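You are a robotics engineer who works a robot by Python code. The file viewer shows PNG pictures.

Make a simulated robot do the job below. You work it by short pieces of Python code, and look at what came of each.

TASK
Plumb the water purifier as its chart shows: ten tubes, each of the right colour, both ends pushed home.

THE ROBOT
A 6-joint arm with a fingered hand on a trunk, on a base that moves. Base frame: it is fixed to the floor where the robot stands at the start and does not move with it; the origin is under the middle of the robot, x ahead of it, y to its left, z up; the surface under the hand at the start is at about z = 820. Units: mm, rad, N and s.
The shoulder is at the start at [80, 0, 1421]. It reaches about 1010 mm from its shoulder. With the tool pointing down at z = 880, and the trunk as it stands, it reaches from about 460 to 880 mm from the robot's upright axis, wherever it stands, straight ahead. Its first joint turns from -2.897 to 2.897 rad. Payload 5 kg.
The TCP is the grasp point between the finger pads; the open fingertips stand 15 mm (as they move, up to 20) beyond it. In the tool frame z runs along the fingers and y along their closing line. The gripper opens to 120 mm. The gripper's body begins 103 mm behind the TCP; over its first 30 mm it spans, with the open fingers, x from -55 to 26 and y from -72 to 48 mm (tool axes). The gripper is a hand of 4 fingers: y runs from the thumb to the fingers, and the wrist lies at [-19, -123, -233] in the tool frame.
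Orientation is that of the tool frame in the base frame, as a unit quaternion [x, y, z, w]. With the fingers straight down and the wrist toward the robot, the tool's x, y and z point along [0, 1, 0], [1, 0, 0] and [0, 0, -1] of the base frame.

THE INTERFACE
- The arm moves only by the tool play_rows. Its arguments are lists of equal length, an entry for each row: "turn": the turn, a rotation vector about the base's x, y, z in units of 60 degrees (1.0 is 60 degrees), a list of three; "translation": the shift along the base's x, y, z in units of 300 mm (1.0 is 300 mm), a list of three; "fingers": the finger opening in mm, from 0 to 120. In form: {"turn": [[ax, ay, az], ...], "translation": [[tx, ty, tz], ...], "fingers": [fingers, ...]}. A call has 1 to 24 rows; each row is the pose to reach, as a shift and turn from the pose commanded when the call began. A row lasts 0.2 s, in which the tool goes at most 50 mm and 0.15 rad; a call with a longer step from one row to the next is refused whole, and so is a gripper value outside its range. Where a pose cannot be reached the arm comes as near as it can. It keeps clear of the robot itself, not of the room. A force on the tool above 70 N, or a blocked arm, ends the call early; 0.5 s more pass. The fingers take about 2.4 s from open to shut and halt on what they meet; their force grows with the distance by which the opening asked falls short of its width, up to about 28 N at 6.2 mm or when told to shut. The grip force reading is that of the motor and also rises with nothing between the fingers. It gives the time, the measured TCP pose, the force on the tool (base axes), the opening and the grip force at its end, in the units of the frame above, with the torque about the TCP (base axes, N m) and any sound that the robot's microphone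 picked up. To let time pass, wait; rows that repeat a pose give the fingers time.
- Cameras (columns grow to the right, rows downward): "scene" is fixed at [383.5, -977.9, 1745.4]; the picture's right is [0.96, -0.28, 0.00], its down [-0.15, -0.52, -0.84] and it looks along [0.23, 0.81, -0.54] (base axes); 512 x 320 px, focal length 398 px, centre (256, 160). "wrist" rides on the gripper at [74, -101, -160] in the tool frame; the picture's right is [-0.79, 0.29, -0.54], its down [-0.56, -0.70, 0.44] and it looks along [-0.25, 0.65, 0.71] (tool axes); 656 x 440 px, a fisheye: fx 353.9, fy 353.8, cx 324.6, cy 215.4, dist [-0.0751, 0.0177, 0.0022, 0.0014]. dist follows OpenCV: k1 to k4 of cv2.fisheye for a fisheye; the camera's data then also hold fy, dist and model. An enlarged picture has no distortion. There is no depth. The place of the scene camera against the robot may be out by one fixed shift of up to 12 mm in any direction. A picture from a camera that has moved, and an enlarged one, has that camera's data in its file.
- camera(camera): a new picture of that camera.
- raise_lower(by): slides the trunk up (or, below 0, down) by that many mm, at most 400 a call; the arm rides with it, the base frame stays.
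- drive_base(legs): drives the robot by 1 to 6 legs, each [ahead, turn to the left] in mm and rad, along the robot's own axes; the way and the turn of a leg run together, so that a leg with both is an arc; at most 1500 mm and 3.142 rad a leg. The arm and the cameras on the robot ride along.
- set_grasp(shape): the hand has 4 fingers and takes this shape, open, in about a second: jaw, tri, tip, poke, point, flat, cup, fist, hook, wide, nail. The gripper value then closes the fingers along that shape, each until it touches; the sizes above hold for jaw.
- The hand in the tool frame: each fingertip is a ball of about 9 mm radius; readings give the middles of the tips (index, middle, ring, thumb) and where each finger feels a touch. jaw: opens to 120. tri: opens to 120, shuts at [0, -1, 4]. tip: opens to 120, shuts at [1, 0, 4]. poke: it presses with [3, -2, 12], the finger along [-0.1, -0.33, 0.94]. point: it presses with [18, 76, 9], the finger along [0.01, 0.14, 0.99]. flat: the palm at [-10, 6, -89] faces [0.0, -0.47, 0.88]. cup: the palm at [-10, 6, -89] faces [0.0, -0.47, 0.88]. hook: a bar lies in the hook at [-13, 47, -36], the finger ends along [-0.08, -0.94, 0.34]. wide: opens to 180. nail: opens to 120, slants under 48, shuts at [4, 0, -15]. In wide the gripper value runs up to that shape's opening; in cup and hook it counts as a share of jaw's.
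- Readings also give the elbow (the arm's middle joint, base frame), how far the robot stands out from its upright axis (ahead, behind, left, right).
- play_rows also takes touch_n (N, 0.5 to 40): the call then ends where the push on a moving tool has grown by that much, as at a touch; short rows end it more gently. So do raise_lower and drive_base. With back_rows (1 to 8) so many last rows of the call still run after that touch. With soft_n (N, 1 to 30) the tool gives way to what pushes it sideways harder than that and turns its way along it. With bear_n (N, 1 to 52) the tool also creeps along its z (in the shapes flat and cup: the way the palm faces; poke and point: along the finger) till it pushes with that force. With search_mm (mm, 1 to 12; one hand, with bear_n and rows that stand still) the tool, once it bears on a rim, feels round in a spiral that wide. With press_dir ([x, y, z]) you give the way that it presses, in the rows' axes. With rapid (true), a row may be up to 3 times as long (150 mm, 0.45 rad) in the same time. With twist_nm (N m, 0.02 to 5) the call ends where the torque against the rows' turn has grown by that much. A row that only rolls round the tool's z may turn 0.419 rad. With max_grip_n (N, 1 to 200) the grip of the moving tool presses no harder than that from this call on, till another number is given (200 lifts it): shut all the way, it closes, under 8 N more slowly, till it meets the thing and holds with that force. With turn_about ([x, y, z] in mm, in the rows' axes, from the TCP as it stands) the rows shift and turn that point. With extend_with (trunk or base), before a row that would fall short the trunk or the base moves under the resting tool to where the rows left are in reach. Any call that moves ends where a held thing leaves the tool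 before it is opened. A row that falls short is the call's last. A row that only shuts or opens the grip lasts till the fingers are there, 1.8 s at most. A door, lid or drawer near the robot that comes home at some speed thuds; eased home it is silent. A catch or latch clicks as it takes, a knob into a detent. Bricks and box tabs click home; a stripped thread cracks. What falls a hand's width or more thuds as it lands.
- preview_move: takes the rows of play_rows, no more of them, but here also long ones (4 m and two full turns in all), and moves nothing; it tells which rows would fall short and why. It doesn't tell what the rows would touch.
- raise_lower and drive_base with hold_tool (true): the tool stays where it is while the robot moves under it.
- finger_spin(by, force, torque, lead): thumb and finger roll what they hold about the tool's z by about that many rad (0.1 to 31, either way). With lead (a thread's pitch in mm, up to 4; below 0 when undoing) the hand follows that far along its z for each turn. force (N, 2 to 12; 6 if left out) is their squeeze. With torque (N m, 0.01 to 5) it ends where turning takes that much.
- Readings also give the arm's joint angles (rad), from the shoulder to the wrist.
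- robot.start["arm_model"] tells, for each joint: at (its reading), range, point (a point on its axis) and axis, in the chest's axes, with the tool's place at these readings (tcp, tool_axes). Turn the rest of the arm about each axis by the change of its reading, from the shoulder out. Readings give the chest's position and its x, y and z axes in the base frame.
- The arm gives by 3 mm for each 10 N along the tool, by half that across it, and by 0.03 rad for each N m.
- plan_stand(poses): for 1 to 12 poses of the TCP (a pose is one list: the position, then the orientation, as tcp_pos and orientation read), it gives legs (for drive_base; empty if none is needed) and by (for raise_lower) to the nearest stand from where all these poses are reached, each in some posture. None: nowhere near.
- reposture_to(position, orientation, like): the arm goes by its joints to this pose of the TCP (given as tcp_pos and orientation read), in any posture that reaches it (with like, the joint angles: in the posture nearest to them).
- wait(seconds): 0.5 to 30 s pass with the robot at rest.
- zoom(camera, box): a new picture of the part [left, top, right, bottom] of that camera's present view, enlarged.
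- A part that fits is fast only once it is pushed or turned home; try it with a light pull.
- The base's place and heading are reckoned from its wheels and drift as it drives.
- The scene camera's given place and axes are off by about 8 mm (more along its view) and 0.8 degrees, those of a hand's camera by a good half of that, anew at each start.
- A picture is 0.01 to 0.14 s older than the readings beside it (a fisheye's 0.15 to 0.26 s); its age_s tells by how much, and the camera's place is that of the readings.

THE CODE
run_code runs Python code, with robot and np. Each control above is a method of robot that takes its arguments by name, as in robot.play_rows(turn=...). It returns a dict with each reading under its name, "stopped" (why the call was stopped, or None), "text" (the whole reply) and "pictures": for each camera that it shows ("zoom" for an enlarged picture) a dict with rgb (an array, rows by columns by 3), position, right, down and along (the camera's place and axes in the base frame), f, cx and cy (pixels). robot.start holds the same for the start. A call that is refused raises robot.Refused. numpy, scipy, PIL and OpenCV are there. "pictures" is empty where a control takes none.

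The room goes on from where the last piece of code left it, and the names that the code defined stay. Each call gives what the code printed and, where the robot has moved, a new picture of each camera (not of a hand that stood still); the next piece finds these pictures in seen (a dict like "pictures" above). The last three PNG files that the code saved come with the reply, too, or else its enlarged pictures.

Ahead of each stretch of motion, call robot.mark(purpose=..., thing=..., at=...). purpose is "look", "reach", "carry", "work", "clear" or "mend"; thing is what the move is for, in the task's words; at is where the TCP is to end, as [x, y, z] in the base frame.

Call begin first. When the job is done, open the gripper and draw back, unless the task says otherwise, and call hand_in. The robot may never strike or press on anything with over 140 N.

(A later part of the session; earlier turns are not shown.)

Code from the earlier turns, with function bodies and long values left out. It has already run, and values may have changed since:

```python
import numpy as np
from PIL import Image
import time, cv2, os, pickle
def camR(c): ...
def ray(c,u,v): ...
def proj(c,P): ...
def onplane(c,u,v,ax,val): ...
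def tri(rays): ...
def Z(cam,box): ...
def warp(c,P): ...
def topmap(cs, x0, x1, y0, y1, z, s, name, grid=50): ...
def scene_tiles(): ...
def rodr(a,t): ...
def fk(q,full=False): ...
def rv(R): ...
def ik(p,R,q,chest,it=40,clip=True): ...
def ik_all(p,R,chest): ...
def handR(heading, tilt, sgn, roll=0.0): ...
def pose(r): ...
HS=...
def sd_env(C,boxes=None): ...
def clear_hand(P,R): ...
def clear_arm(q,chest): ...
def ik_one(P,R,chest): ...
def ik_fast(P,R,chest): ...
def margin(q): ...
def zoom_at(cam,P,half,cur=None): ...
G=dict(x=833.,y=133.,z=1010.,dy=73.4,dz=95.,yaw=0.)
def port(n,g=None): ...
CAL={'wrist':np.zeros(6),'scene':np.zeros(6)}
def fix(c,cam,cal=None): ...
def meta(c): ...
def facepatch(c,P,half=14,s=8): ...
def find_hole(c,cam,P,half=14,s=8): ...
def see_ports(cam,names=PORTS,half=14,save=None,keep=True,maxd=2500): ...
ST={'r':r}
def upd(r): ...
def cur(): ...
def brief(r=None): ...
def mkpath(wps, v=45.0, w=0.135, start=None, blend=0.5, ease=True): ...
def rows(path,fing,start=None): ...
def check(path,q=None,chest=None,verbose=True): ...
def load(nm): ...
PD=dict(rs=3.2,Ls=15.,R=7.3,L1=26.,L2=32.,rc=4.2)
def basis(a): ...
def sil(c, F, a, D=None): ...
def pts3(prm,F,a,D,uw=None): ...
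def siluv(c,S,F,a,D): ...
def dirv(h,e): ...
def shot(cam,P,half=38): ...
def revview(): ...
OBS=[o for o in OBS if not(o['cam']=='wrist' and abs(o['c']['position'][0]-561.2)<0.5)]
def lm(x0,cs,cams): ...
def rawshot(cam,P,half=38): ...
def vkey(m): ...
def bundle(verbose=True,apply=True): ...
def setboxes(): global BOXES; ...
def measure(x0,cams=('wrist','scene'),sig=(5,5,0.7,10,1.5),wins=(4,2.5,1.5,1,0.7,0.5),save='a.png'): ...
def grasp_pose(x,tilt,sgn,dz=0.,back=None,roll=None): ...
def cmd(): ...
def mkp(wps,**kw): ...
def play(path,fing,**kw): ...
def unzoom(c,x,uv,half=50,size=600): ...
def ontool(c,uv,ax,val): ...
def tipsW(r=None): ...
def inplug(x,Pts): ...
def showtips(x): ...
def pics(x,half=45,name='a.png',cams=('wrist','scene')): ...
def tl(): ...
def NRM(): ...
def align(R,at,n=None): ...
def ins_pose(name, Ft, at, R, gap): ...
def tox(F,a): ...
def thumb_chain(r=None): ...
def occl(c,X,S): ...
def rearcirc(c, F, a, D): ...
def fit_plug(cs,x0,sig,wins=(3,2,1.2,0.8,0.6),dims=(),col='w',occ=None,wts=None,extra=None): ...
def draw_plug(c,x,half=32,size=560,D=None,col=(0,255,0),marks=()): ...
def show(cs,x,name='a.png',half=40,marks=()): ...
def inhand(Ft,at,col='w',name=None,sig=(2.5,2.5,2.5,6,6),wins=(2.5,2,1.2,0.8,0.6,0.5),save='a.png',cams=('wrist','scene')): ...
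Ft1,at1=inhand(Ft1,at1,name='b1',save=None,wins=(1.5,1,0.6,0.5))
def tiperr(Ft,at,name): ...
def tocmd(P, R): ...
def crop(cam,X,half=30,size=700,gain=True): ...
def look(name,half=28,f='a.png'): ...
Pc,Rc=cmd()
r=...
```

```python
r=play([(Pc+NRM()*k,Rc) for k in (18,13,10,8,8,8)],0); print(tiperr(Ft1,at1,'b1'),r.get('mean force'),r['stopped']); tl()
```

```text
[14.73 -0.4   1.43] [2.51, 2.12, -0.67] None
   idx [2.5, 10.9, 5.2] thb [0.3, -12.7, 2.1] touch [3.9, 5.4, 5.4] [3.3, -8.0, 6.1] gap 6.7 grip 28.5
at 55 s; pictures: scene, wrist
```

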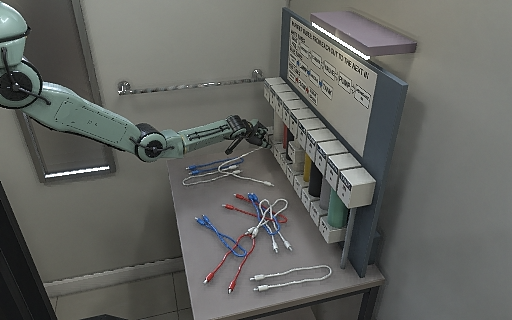

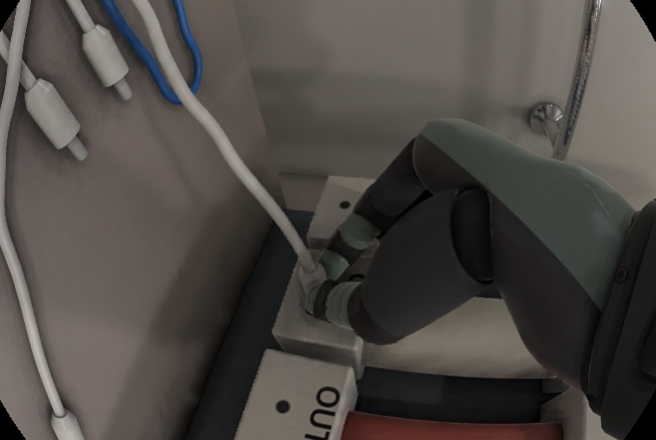

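```python
r=play([(Pc+NRM()*k,Rc) for k in (6,5.5,5.5,5.5)],0); print(tiperr(Ft1,at1,'b1'),r.get('mean force'),r['stopped']); tl()
if r.get('mean force') and r['mean force'][0]>4:
    robot.mark(purpose='clear',thing='white tube end',at=(Pc+[-30,-10,45]).round().tolist())
    Pn=Pc+NRM()*10
    r=play([(Pn,Rc)],0); r=play([(Pn,Rc)],24); tl()
    p=mkp([(Pn+[-10,0,18],Rc),(Pn+[-35,-15,45],Rc)],v=18); r=play(p+p[-1:],24); brief()
    xb1=np.r_[port('b1'),0.3,0]
    cs=[shot(k,port('b1')-[12,0,0]) for k in ('wrist','scene')]
    xq,q,sd=fit_plug(cs,xb1,[2,2,2,3,3],occ=thumb_chain()); print(xq-xb1,q); show(cs,xq)
```

```text
[11.15  1.93  6.01] [2.39, 2.58, 3.41] None
   idx [2.5, 6.6, 3.8] thb [-2.2, -8.1, 0.5] touch [4.1, 1.0, 5.9] [3.5, -3.6, 5.0] gap 4.4 grip 0.2
at 57 s; pictures: scene, wrist
```

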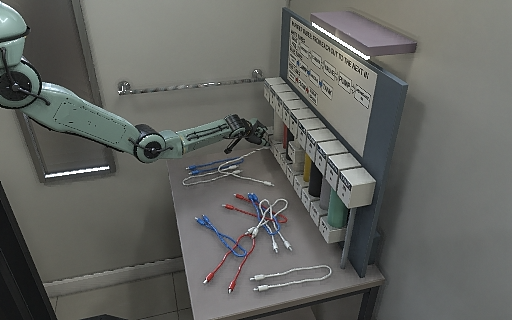

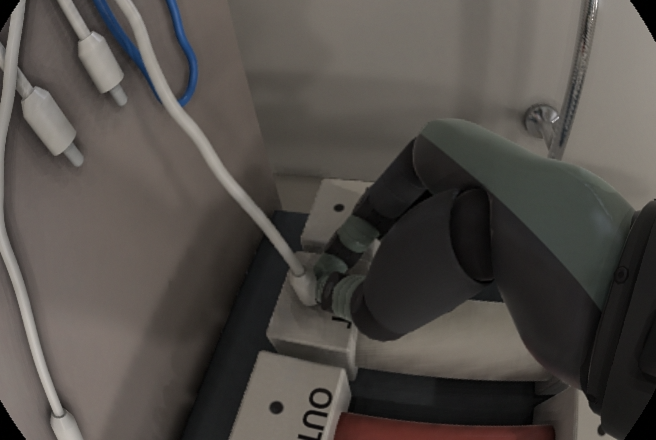

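```python
Pn=cmd()[0]
robot.mark(purpose='clear',thing='white tube end',at=(Pn+[-40,-25,40]).round().tolist())
p=mkp([(Pn+[-10,0,18],Rc),(Pn+[-40,-25,40],Rc)],v=18); r=play(p+p[-1:],24,max_grip_n=5); brief()
xb1=np.r_[port('b1'),0.3,0]
cs=[shot(k,port('b1')-[12,0,0]) for k in ('wrist','scene')]
xq,q,sd=fit_plug(cs,xb1,[2,2,2,3,3],occ=thumb_chain()); print(xq-xb1,q); show(cs,xq); look('b1',f='b.png')
```

```text
t 58.3 stop None tcp [784.5, 356.3, 958.7] F [0.3, 0.1, 0.5] T [0.02, -0.03, 0.03] gap 23.7 grip 0.0 q [-0.41  0.55  1.22  0.42 -0.81 -1.54] chest 1420.7
    fingertips: [[0.4, 21.1, 5.3], [-11.7, -4.5, -54.3], [-32.8, -8.1, -65.2], [0.4, -21.4, 4.1]]
    joints allow a turn about the tool's z of: [0.524, -1.571]
[-0.2   0.72 -0.05  0.69  3.47] [(0.49, 95), (0.43, 105)]
at 58 s; pictures: scene, wrist, a.png, b.png
```

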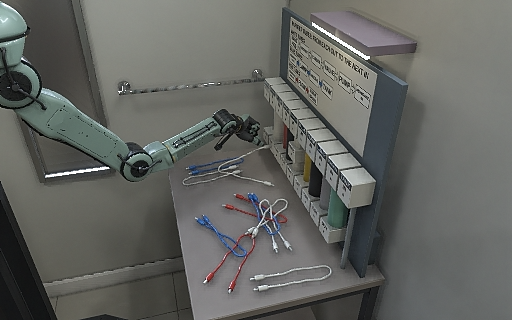

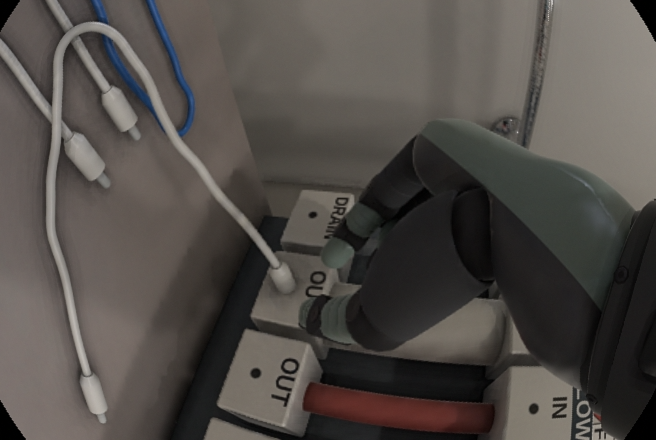

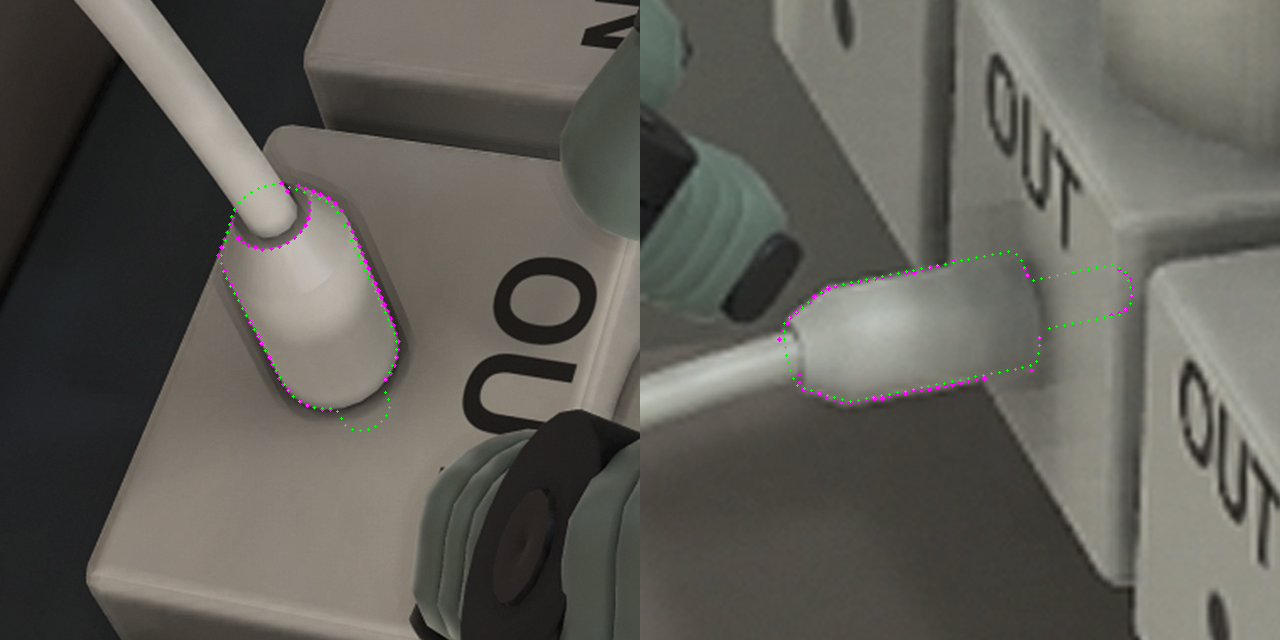

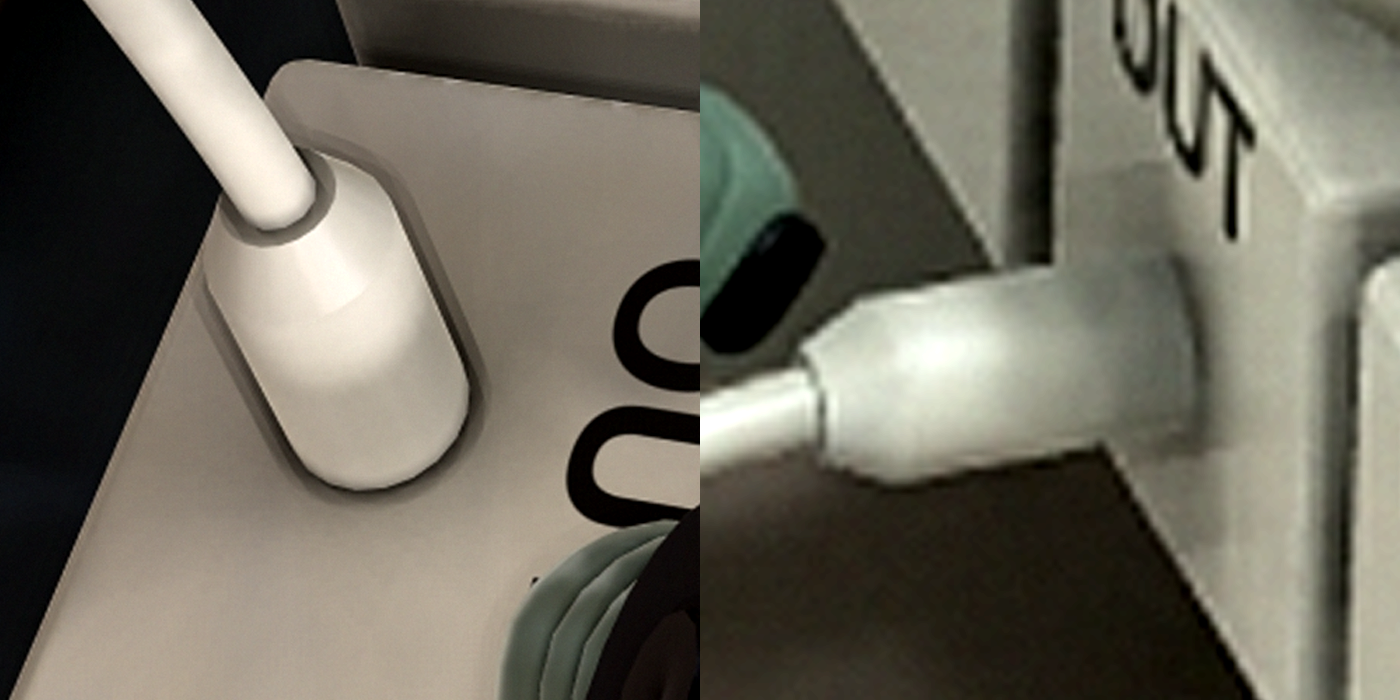

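```python
def maps(box=(430,860,100,520),z=825,s=2.0,wrist=True):
    x0,x1,y0,y1=box; ims=[]
    ss=[fix(robot.camera(camera='scene')['pictures']['scene'],'scene')]+[fix(c,'scene') for c in scene_tiles()]
    topmap(ss,x0,x1,y0,y1,z,s,'m1.png'); ims.append(Image.open('m1.png'))
    if wrist:
        ws=[fix(robot.camera(camera='wrist')['pictures']['wrist'],'wrist')]+[fix(Z('wrist',[l,t,l+200,t+200]),'wrist') for l in (0,150) for t in (0,120,240)]
        topmap(ws,x0,x1,y0,y1,z,s,'m2.png'); ims.append(Image.open('m2.png'))
    out=np.hstack([np.array(i) for i in ims]); os.remove('m1.png')
    if wrist: os.remove('m2.png')
    Image.fromarray(out).save('map.png')
maps()
```

```text
at 58 s; pictures: map.png
```

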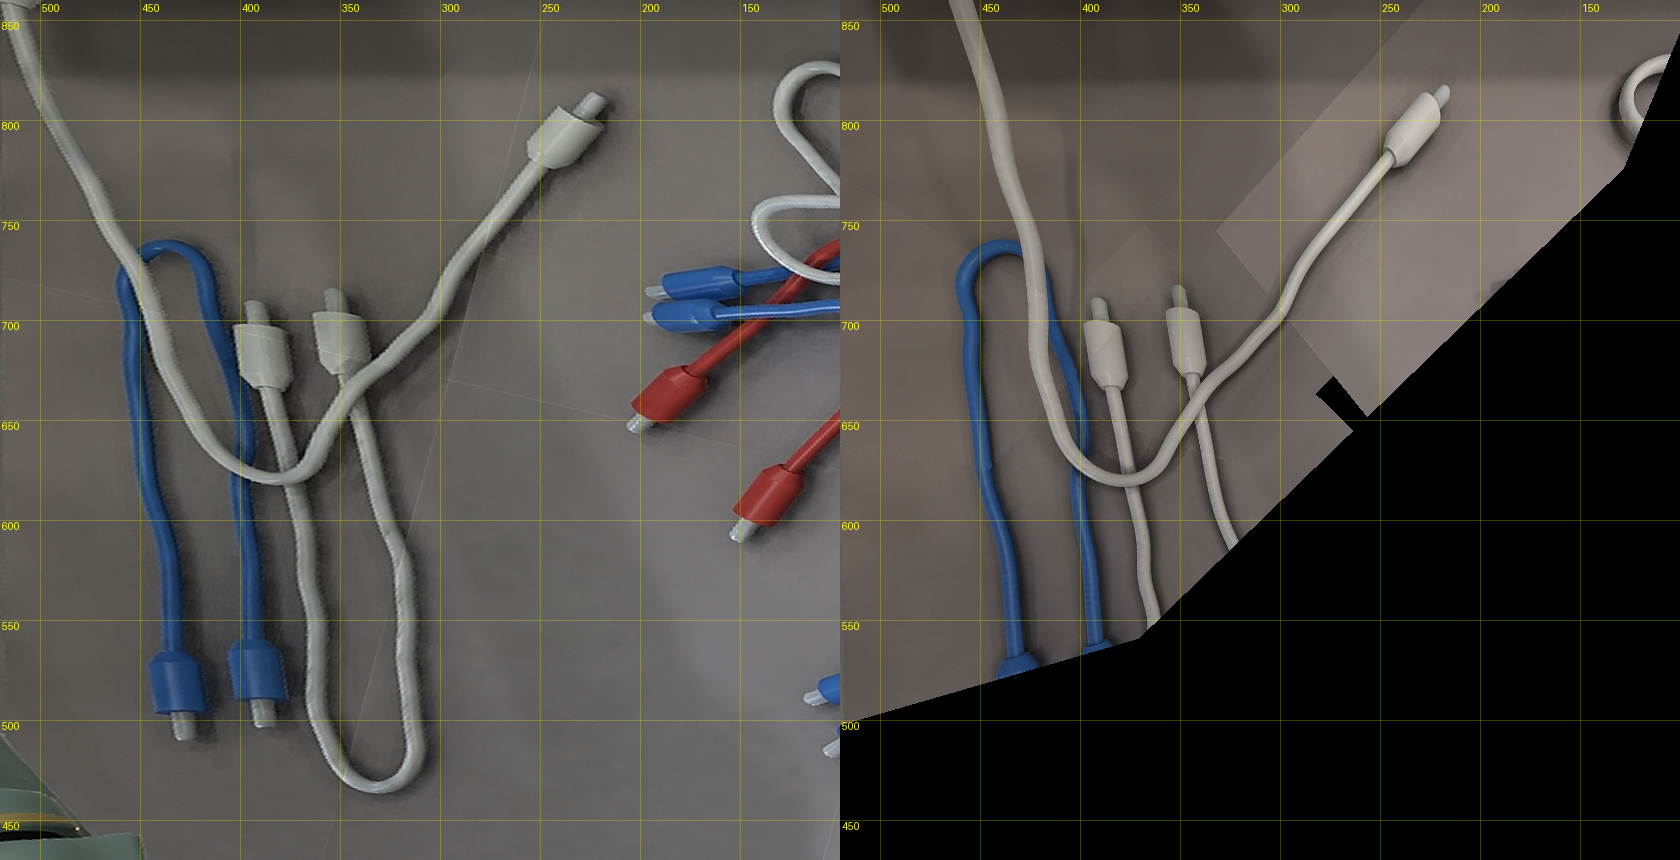

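```python
ZT=827.3
def measure(x0,col='w',cams=('wrist','scene'),sig=(5,5,1.0,10,2),wins=(4,2.5,1.5,1,0.7,0.5),save='a.png'):
    x0=np.array(x0,float); C=x0[:3]-8*dirv(x0[3],x0[4]); cs=[]
    for k in cams:
        c=shot(k,C); u=proj(c,C)[0]; H,W=c['rgb'].shape[:2]
        if 0<u[0]<W and 0<u[1]<H and (C-c['position'])@c['along']>0: cs.append(c)
    x,q,sd=fit_plug(cs,x0,sig,wins=wins,col=col,occ=thumb_chain()); print('plug',x,q,'sd',sd)
    if save: show(cs,x,save,half=45)
    return x
def gp(x,tilt,sgn,back=15,roll=None):
    return grasp_pose(x,tilt,sgn,back=back,roll=(2. if sgn<0 else -2.) if roll is None else roll)
def reach(x,tilt,sgn,via=(),h=22,opening=22,thing='tube end',go=True,v=40,back=15,roll=None,side=0.,purpose='reach'):
    Pg,Rg=gp(x,tilt,sgn,back,roll); lf=np.cross([0,0,1],dirv(x[3],0))
    p=mkp(list(via)+[(Pg+[0,0,h+22]+side*lf,Rg),(Pg+[0,0,h]+side*lf,Rg,0.45)],v=v); ck=check(p)
    if go and ck['ok']:
        robot.mark(purpose=purpose,thing=thing,at=(Pg+[0,0,4]).round().tolist())
        play(p+p[-1:],opening,max_grip_n=5); brief(); showtips(x)
    return p
H={}
def grab(x,tilt,sgn,opening=22,back=15,roll=None,side=0.,top=15,bear=4):
    Pg,Rg=gp(x,tilt,sgn,back,roll); lf=np.cross([0,0,1],dirv(x[3],0))
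    hs=[h for h in (15,11,8,5.5,3,1,-1) if h<=top]
    r=play([(Pg+[0,0,h]+lf*side*np.clip((h-5)/8,0,1),Rg) for h in hs],opening,touch_n=3.); print('down',r['stopped'] and r['stopped'][:17],r['tcp_pos'],r['wrist_force']); showtips(x)
    T=inplug(x,tipsW())
    if T[:,2].mean()>7.5 or not r['stopped']: print('NOT ON THE TABLE AS EXPECTED'); return False
    r=play([cmd()]*2,0,max_grip_n=5,bear_n=bear,press_dir=[0,0,-1]); showtips(x); tl()
    P,R=cur(); T=inplug(x,tipsW()); lat=T[:,1].mean()
    H['Ft']=R.T@(np.array(x[:3])+lf*lat-[0,0,0.5]-P); H['at']=R.T@dirv(x[3],x[4]); H['sgn']=sgn
    d=np.linalg.norm(T[0]-T[1]); print('tip distance %.1f'%d); return 27<d<33
def lift(h=16,thing='tube end',at=None,d=(0,0,0)):
    Pc,Rc=cmd(); robot.mark(purpose='carry',thing=thing,at=np.round(at if at is not None else Pc+[0,0,h]).tolist()); d=np.array(d,float)
    play([(Pc+[0,0,3],Rc),(Pc+[0,0,8]+0.3*d,Rc),(Pc+[0,0,h]+d,Rc)],0,max_grip_n=10); tl()
def held():
    r=ST['r']; t=np.array(r['fingertips']); return np.linalg.norm(t[0]-t[3])>23 and r.get('touch') and r['touch'][0] is not None
def carry(name,via=(),R=None,gap=12,v=30,go=True,grip=20,thing='tube end',w=0.11):
    Pi,Ri=ins_pose(name,H['Ft'],H['at'],R if R is not None else cur()[1],gap)
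    p=mkp(list(via)+[(Pi-NRM()*20,Ri),(Pi,Ri,0.5)],v=v,w=w); ck=check(p)
    if go and ck['ok']:
        robot.mark(purpose='carry',thing=thing,at=Pi.round().tolist())
        play(p+p[-1:]*2,0,max_grip_n=grip); brief(); tl()
    return p
x=measure([803,227,ZT,-38,0]); p=reach(x,50,-1,go=False)
```

```text
plug [801.37 226.42 827.65 -40.29   0.13] [(0.76, 172), (0.85, 103)] sd [0.07 0.04 0.07 0.17 0.22]
rows 8 bad [] margin 0.99 jump 0.26 |q6|min 0.57 hand 26 (6, 8) arm 138 qend [-0.46  0.47  1.03 -0.63 -0.57 -0.33]
at 58 s; pictures: a.png
```

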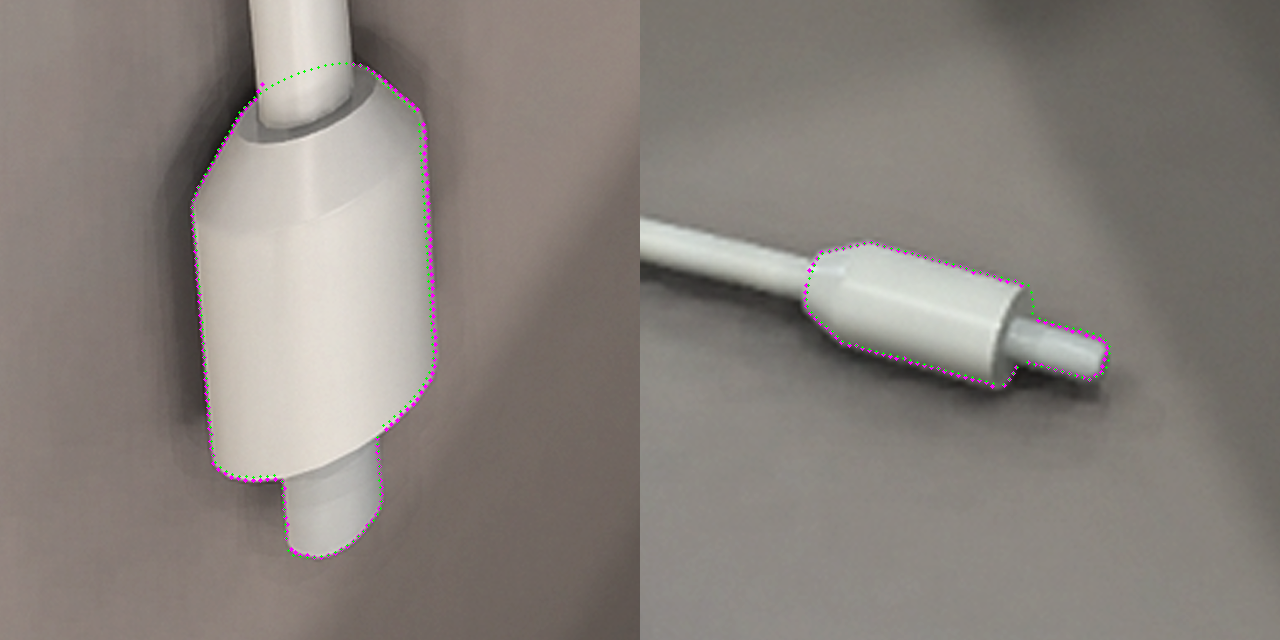

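```python
def addports(names,sd=0.5,fit=True):
    n0=len(OBS); res=see_ports('wrist',names=names,half=9); print({k:v[1:3] for k,v in res.items()})
    for o in OBS[n0:]: o['sd']=sd
    if fit and res: bundle(verbose=False); setboxes(); print({k:round(v,4) for k,v in G.items()},CAL['wrist'][:3])
addports(['b0','b2','t2','b3'])
x=measure(x,save=None)
reach(x,50,-1,thing='other end of the white tube')
if grab(x,50,-1): lift(thing='white tube end to CARBON IN')
```

```text
{'b0': array([1.11, 0.19]), 'b2': array([1.08, 0.31]), 't2': array([1.04, 0.06])}
{'x': 847.2193, 'y': 148.9953, 'z': 1010.2577, 'dy': 77.0042, 'dz': 99.9962, 'yaw': 0.0061} [-4.16  4.39 -5.39]
plug [801.07 226.32 827.84 -40.27  -0.04] [(0.86, 172), (0.89, 103)] sd [0.07 0.04 0.07 0.17 0.21]
rows 8 bad [] margin 0.99 jump 0.26 |q6|min 0.57 hand 26 (6, 8) arm 138 qend [-0.46  0.47  1.03 -0.63 -0.57 -0.33]
t 60.2 stop None tcp [788.6, 235.9, 852.5] F [0.0, 1.0, -0.2] T [-0.03, -0.04, -0.02] gap 22.1 grip 0.1 q [-0.46  0.48  1.02 -0.64 -0.57 -0.33] chest 1420.7
    fingertips: [[2.8, 21.1, 5.1], [-11.7, -4.5, -54.3], [-32.8, -8.1, -65.2], [0.4, -21.4, 4.1]]
    joints allow a turn about the tool's z of: [0.175, -1.222]
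  tips (fwd,left,up) [-13.56  20.52  19.96 -12.9  -22.05  20.97] touch [None, None]
down stopped in row 7: [787.5, 238.3, 832.8] [0.2, -0.7, 0.8]
  tips (fwd,left,up) [-15.89  20.63   0.25 -15.42 -19.89   3.19] touch [None, array([ -9.23, -23.65,  -7.75])]
  tips (fwd,left,up) [-14.22  15.78  -0.81 -14.62 -13.72   1.3 ] touch [array([-12.2 ,  12.36,  -3.03]), array([-14.84,  -5.81,   1.15])]
   idx [2.5, 14.3, 6.7] thb [0.2, -15.1, 4.4] touch [2.8, 10.8, 9.6] [0.7, -7.2, 4.5] gap 5.8 grip 5.1
tip distance 29.6
   idx [1.2, 12.3, 6.2] thb [-0.4, -15.9, 4.5] touch [2.1, 5.7, 5.8] [0.9, -9.0, 5.3] gap 4.6 grip 4.3
at 65 s; pictures: scene, wrist, 371_zoom.png, 373_zoom.png, 375_zoom.png
```

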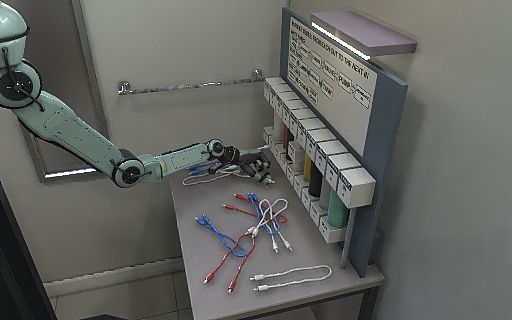

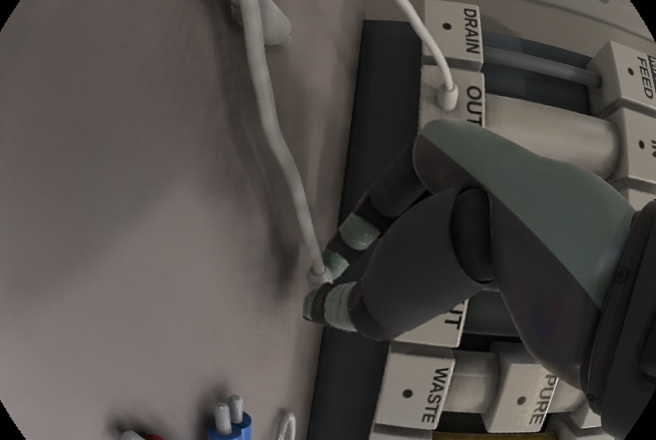

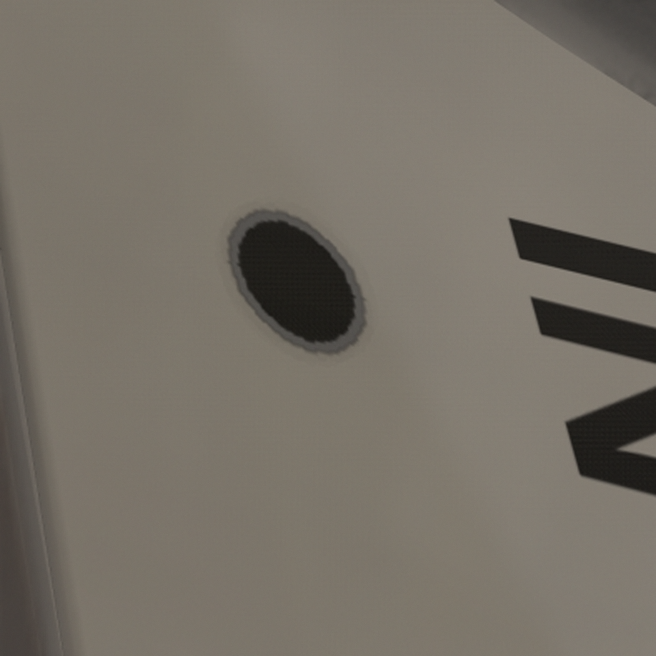

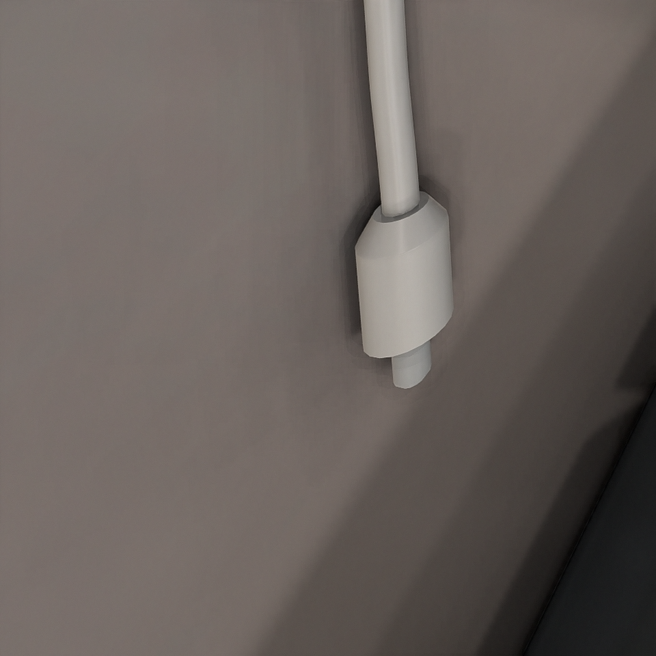

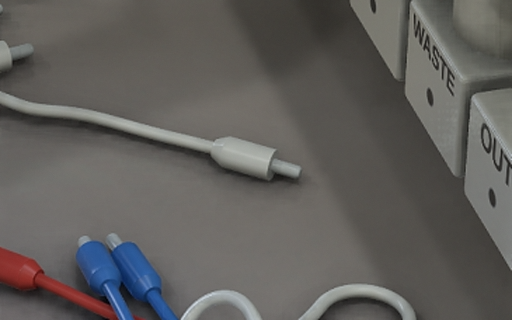

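```python
Rt=align(cur()[1],H['at'])
carry('t3',via=[(np.array([775,234,920.]),handR(-25,50,-1,2))],R=Rt,thing='white tube end to CARBON IN')
addports(['t4','t5','t2','m4','b3'],fit=False)
H['Ft'],H['at']=inhand(H['Ft'],H['at'],name='t3')
cz=Z('scene',[180,80,330,200]); Image.fromarray(cz['rgb']).resize((1280,800),Image.BICUBIC).save('b.png')
```

```text
rows 13 bad [] margin 0.73 jump 0.27 |q6|min 0.56 hand 27 (0, 8) arm 141 qend [-0.17  0.61  1.58  0.56 -1.27 -1.6 ]
t 67.9 stop stopped in row 15: the held thing left the tool; the commanded pose is now the measured one tcp [801.5, 224.8, 1113.8] F [0.5, 0.7, -0.9] T [0.0, 0.03, 0.0] gap 0.0 grip 7.3 q [-0.17  0.61  1.58  0.55 -1.28 -1.6 ] chest 1421.8
    mean force: [0.0, -0.09, -0.73]
    fingertips: [[2.5, 7.0, 5.2], [-11.4, -5.2, -55.7], [-33.2, -7.8, -65.1], [-0.2, -9.5, 3.3]]
    joints allow a turn about the tool's z of: [4.014, -1.745]
    heard: thud
    stopped in row 15: the held thing left the tool; the commanded pose is now the measured one
   idx [2.5, 7.0, 5.2] thb [-0.2, -9.5, 3.3] touch None None gap 0.0 grip 7.3
{'t4': array([0.11, 0.25]), 'm4': array([0.06, 0.9 ]), 'b3': array([-0.52,  1.48])}
held [ 821.5   224.25 1107.94   -7.46   -4.56] [(0.47, 34), (0.14, 49)] sd [0.3  1.   0.49 2.05 1.15] moved [ 2.18 -0.35 -0.52 -7.73 -4.6 ]
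  tips (fwd,left,up) [-18.48   5.35  -0.65 -16.27 -11.06   2.32] touch [None, None]
  tip-port [-11.61  -3.53  -3.41]
at 68 s; pictures: scene, wrist, a.png, b.png
```

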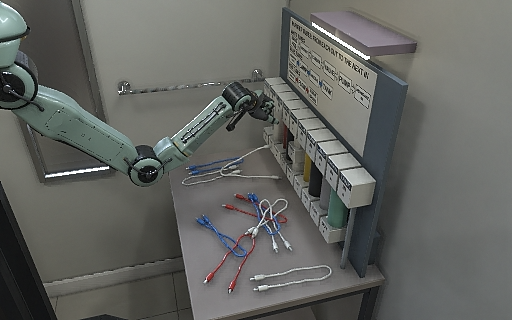

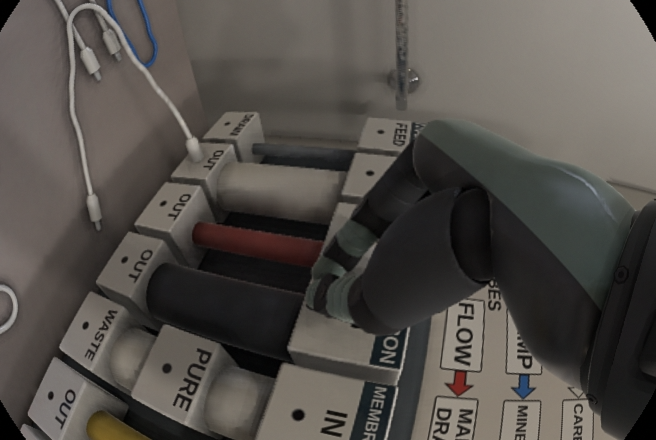

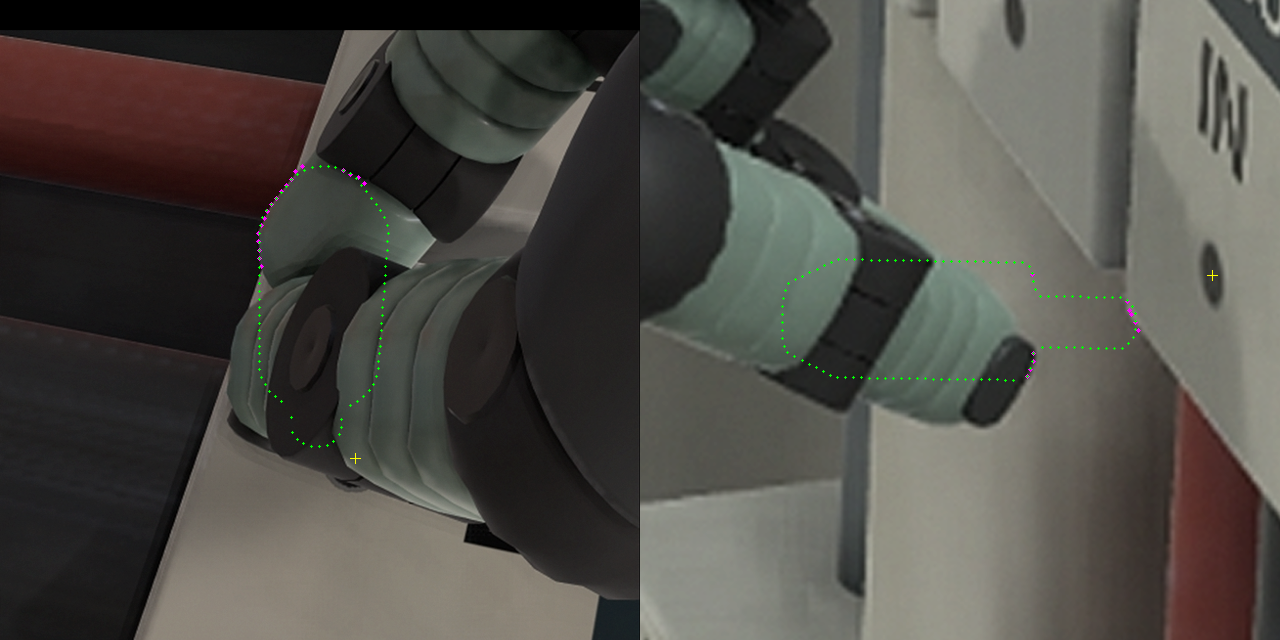

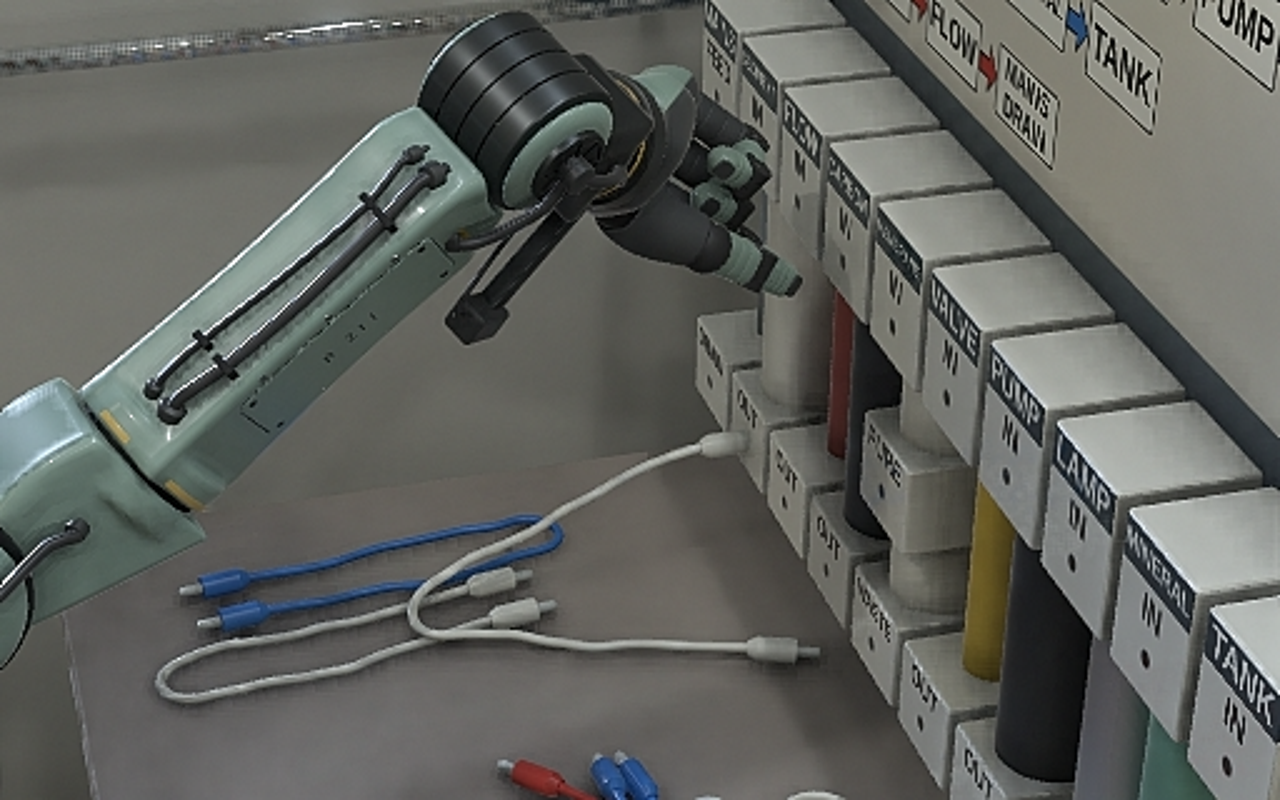

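```python
r=upd(robot.wait(seconds=1.0)); print(r['mean force'],r['ft_torque'])
maps(box=(560,900,120,480),z=827,s=2.2)
```

```text
[-0.01, 0.01, 0.17] [0.02, 0.0, 0.01]
at 69 s; pictures: scene, wrist, map.png
```

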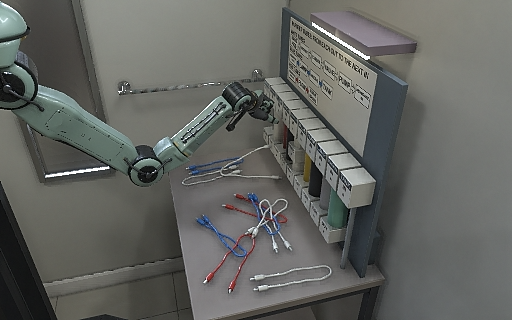

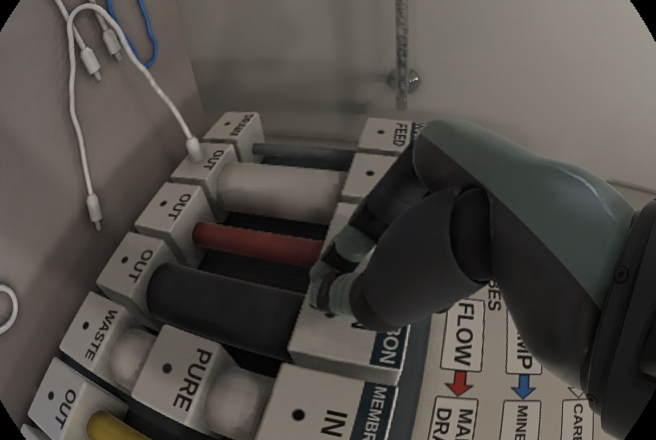

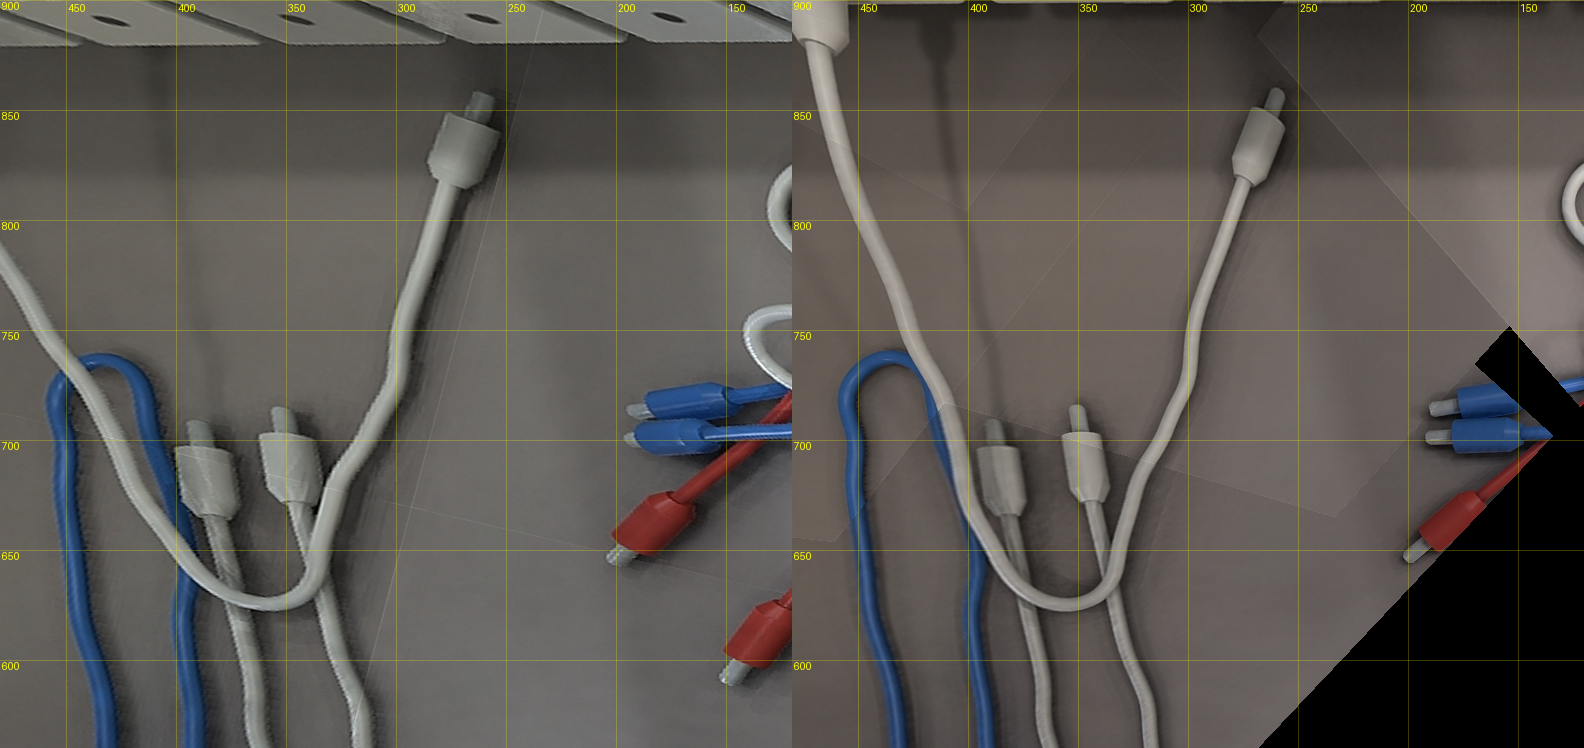

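```python
HS[8]=[-42,30,-36,12]; HS[9]=[-36,-2,-45,12]; HS[6]=[-14,42,-30,11]; HS[7]=[-12,12,-33,11]; HS[16]=[78,-113,-168,24]
x=measure([844,265,ZT,-22,0])
for hd,tl_,bk in ((x[3],50,15),(x[3],55,17),(x[3]+8,54,17)):
    xg=np.array(x); C=xg[:3]-bk*dirv(x[3],0); xg[3]=hd; xg[:3]=C+bk*dirv(hd,0)
    Pg,Rg=gp(xg,tl_,-1,back=bk); print(hd,tl_,[np.round(clear_hand(Pg+[0,0,h],Rg)[[6,8,9,10,16]]) for h in (3,20)])
```

```text
plug [845.08 263.19 828.07 -20.77  -0.76] [(0.66, 155), (0.83, 109)] sd [0.07 0.07 0.09 0.25 0.29]
-20.771919576666665 50 [array([20., -3., 19., 35., 35.]), array([ 9., -3., 19., 35., 52.])]
-20.771919576666665 55 [array([24.,  4., 26., 45., 19.]), array([13.,  4., 25., 45., 36.])]
-12.771919576666665 54 [array([28.,  7., 25., 49., 22.]), array([19.,  7., 25., 49., 39.])]
at 69 s; pictures: a.png
```

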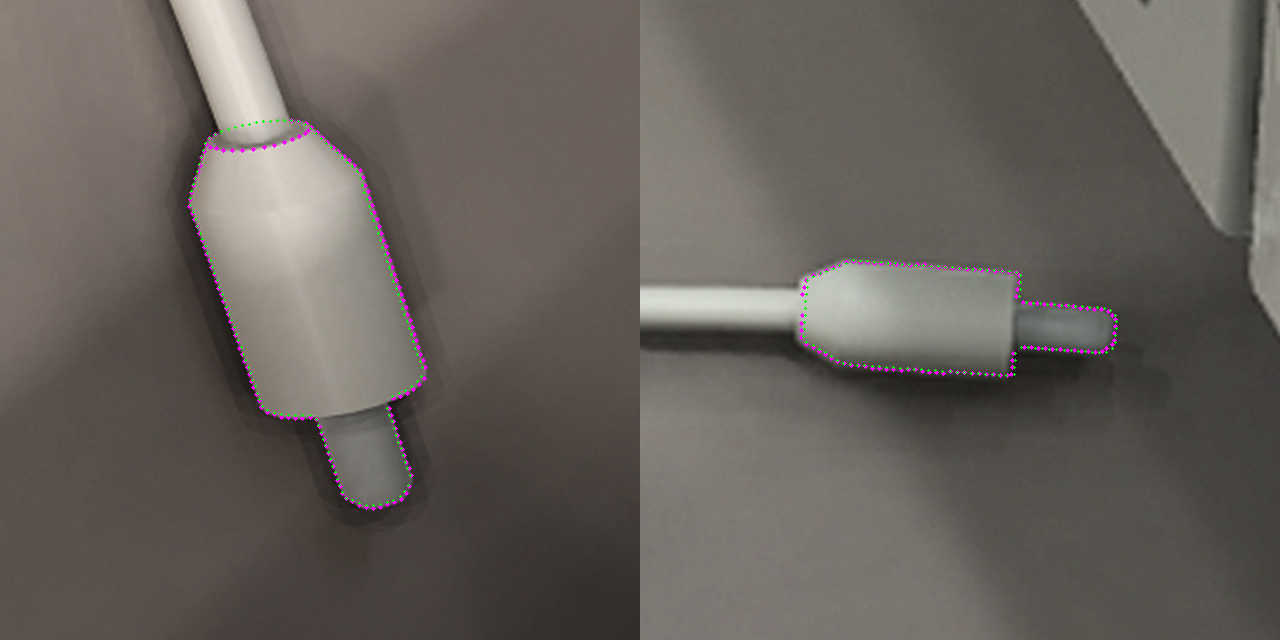

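```python
def reyaw(x,hd,bk=15):
    xg=np.array(x,float); C=xg[:3]-bk*dirv(x[3],0); xg[3]=hd; xg[:3]=C+bk*dirv(hd,0); return xg
xg=reyaw(x,-14,16)
reach(xg,54,-1,via=[(np.array([780,240,1080.]),handR(-3,51,-1,2)),(np.array([795,268,900.]),handR(-14,54,-1,2))],back=16,opening=24,h=18,thing='dropped white tube end',purpose='mend')
if grab(xg,54,-1,back=16,opening=24,top=11):
    lift(thing='white tube end to CARBON IN',d=(-10,0,0))
    Pc,Rc=cmd(); p=mkp([(Pc+[-30,-5,30],Rc)],v=20); play(p+p[-1:]*2,0,max_grip_n=22); tl(); print(ST['r'].get('mean force'))
    H['Ft'],H['at']=inhand(H['Ft'],H['at']); print(H)
```

```text
rows 10 bad [] margin 0.76 jump 0.18 |q6|min 0.34 hand 6 (8, 8) arm 123 qend [-0.33  0.55  0.84  0.53 -0.34 -1.72]
t 71.5 stop None tcp [825.0, 268.3, 846.8] F [-0.5, -0.2, 0.6] T [0.03, 0.02, -0.01] gap 25.0 grip 0.1 q [-0.33  0.55  0.84  0.51 -0.34 -1.7 ] chest 1421.8
    fingertips: [[1.0, 20.9, 5.1], [-11.1, -4.8, -55.1], [-33.0, -7.9, -63.9], [-0.4, -22.3, 3.2]]
    joints allow a turn about the tool's z of: [0.873, -1.047]
  tips (fwd,left,up) [-17.46  19.21  15.27 -18.24 -24.04  16.35] touch [None, None]
down stopped in row 6: [826.9, 268.4, 832.1] [0.3, 0.0, 2.2]
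  tips (fwd,left,up) [-15.48  19.77   0.57 -15.02 -23.08   1.98] touch [None, array([ -6.97, -27.12,  -7.91])]
  tips (fwd,left,up) [-17.14  15.66   1.71 -16.8  -13.71   3.45] touch [array([-13.83,  14.63,  -4.41]), array([-16.82,  -6.15,   1.72])]
   idx [1.7, 15.7, 4.9] thb [-0.6, -13.6, 3.7] touch [4.8, 14.5, 11.1] [1.0, -6.1, 4.8] gap 10.0 grip 5.2
tip distance 29.4
   idx [1.6, 14.8, 4.7] thb [-0.2, -13.5, 4.4] touch [2.8, 8.7, 4.5] [0.6, -5.0, 5.3] gap 7.7 grip 4.5
   idx [2.9, 13.2, 5.8] thb [-0.2, -13.5, 4.4] touch [2.9, 7.5, 4.5] [-0.2, -7.0, 5.5] gap 5.9 grip 10.1
[0.13, -0.32, 0.21]
held [806.25 262.66 869.27 -13.21  -1.4 ] [(0.77, 56), (0.98, 55)] sd [0.11 0.31 0.21 0.61 0.46] moved [-1.09  2.44 -1.8   0.82 -0.35]
  tips (fwd,left,up) [-15.34  10.34   2.35 -15.11 -16.44   4.99] touch [array([-16.49,   4.64,   2.94]), array([-14.12,  -9.94,   4.53])]
{'Ft': array([-4.19,  3.02, 19.73]), 'at': array([-0.57,  0.01,  0.82]), 'sgn': -1}
at 78 s; pictures: scene, wrist, a.png
```

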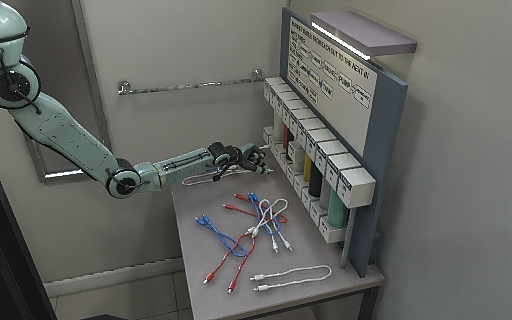

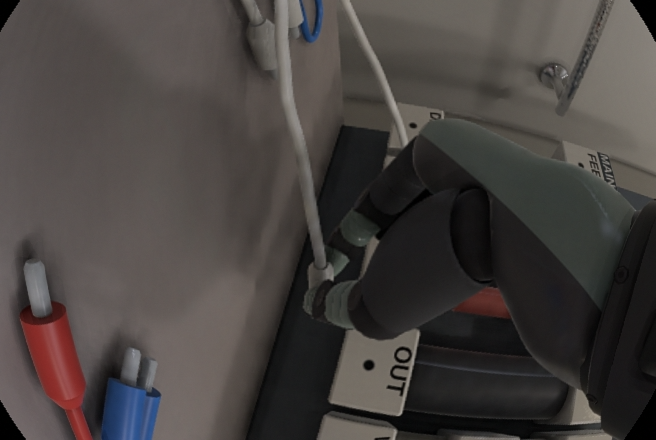

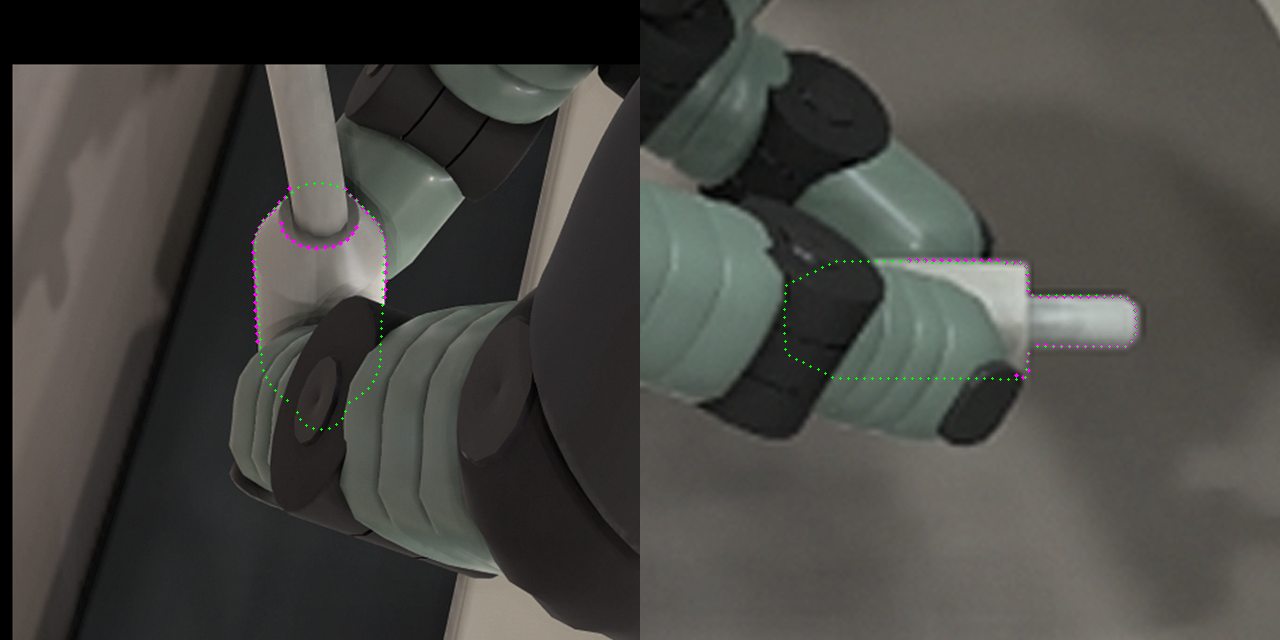

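```python
def midc(F,a):
    T=tipsW(); R=cur()[1]; m=T.mean(0); v=m-F; v=v-(v@a)*a; y=R[:,1]-(R[:,1]@a)*a; return [(v@y)/0.5]
def inhand(col='w',name=None,sig=(2.5,2.5,2.5,6,6),wins=(2.5,2,1.2,0.8,0.6,0.5),save='a.png',cams=('wrist','scene'),store=True,mid=True):
    Ft,at=H['Ft'],H['at']; P,R=cur(); x0=tox(P+R@Ft,R@at); cs=[shot(k,P+R@(Ft-4*at),36) for k in cams]
    T=tipsW(); m=T.mean(0)
    def ex(F,a):
        v=m-F; v=v-(v@a)*a; return [(v@R[:,1])/0.5]
    x,q,sd=fit_plug(cs,x0,sig,wins=wins,col=col,occ=thumb_chain(),extra=ex if mid else None); a=dirv(x[3],x[4]); F=x[:3]
    print('held',x,q,'moved',x-x0); showtips(x)
    if name: print('  tip-port',F+PD['Ls']*a-port(name))
    if save: show(cs,x,save,marks=[port(name)] if name else ())
    if store: H['Ft'],H['at']=R.T@(F-P),R.T@a
    return cs,x
inhand(save=None)
ims=[]
for z,y,hd in ((950,255,-13),(1020,245,-12)):
    p=mkp([(np.array([785,y,z]),handR(hd,54,-1,2))],v=25); r=play(p+p[-1:]*2,0); print(r['stopped'],r.get('mean force'),r['ft_torque']); tl()
    if r['stopped']: break
    cs,xh=inhand(save=None); ims.append(np.hstack([draw_plug(c,xh,half=36,size=520) for c in cs]))
Image.fromarray(np.vstack(ims)).save('a.png')
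cz=Z('scene',[180,80,330,200]); Image.fromarray(cz['rgb']).resize((1280,800),Image.BICUBIC).save('b.png')
```

```text
held [805.96 261.51 870.17 -15.02  -0.03] [(0.69, 55), (1.0, 55)] moved [-0.29 -1.15  0.91 -1.81  1.37]
  tips (fwd,left,up) [-15.62  11.04   1.81 -14.48 -15.72   4.44] touch [array([-16.57,   5.3 ,   2.42]), array([-13.7 ,  -9.19,   3.96])]
None [-0.17, -0.21, 0.08] [0.02, 0.01, -0.03]
   idx [1.8, 13.2, 5.1] thb [0.7, -13.6, 4.3] touch [3.0, 7.8, 4.8] [2.7, -6.7, 4.9] gap 5.9 grip 9.8
held [802.79 250.42 940.96 -15.14   2.12] [(0.64, 47), (0.95, 56)] moved [-0.64 -2.72  1.72 -0.74  2.58]
  tips (fwd,left,up) [-15.67  13.59   2.13 -14.85 -13.22   2.68] touch [array([-16.5 ,   8.19,   1.21]), array([-15.82,  -6.29,   0.95])]
None [-0.07, -0.14, -0.08] [0.0, 0.0, -0.01]
   idx [1.8, 13.2, 5.1] thb [0.7, -13.6, 4.3] touch [3.1, 8.1, 5.9] [2.3, -5.9, 4.9] gap 5.9 grip 9.6
held [ 803.03  238.56 1012.69  -17.11    7.24] [(0.46, 50), (0.68, 57)] moved [ 0.04 -0.05  1.86 -2.95  4.89]
  tips (fwd,left,up) [-16.39  12.81   1.68 -14.16 -13.93   2.03] touch [array([-16.32,   7.76,   0.  ]), array([-15.41,  -6.25,   0.75])]
at 82 s; pictures: scene, wrist, a.png, b.png
```

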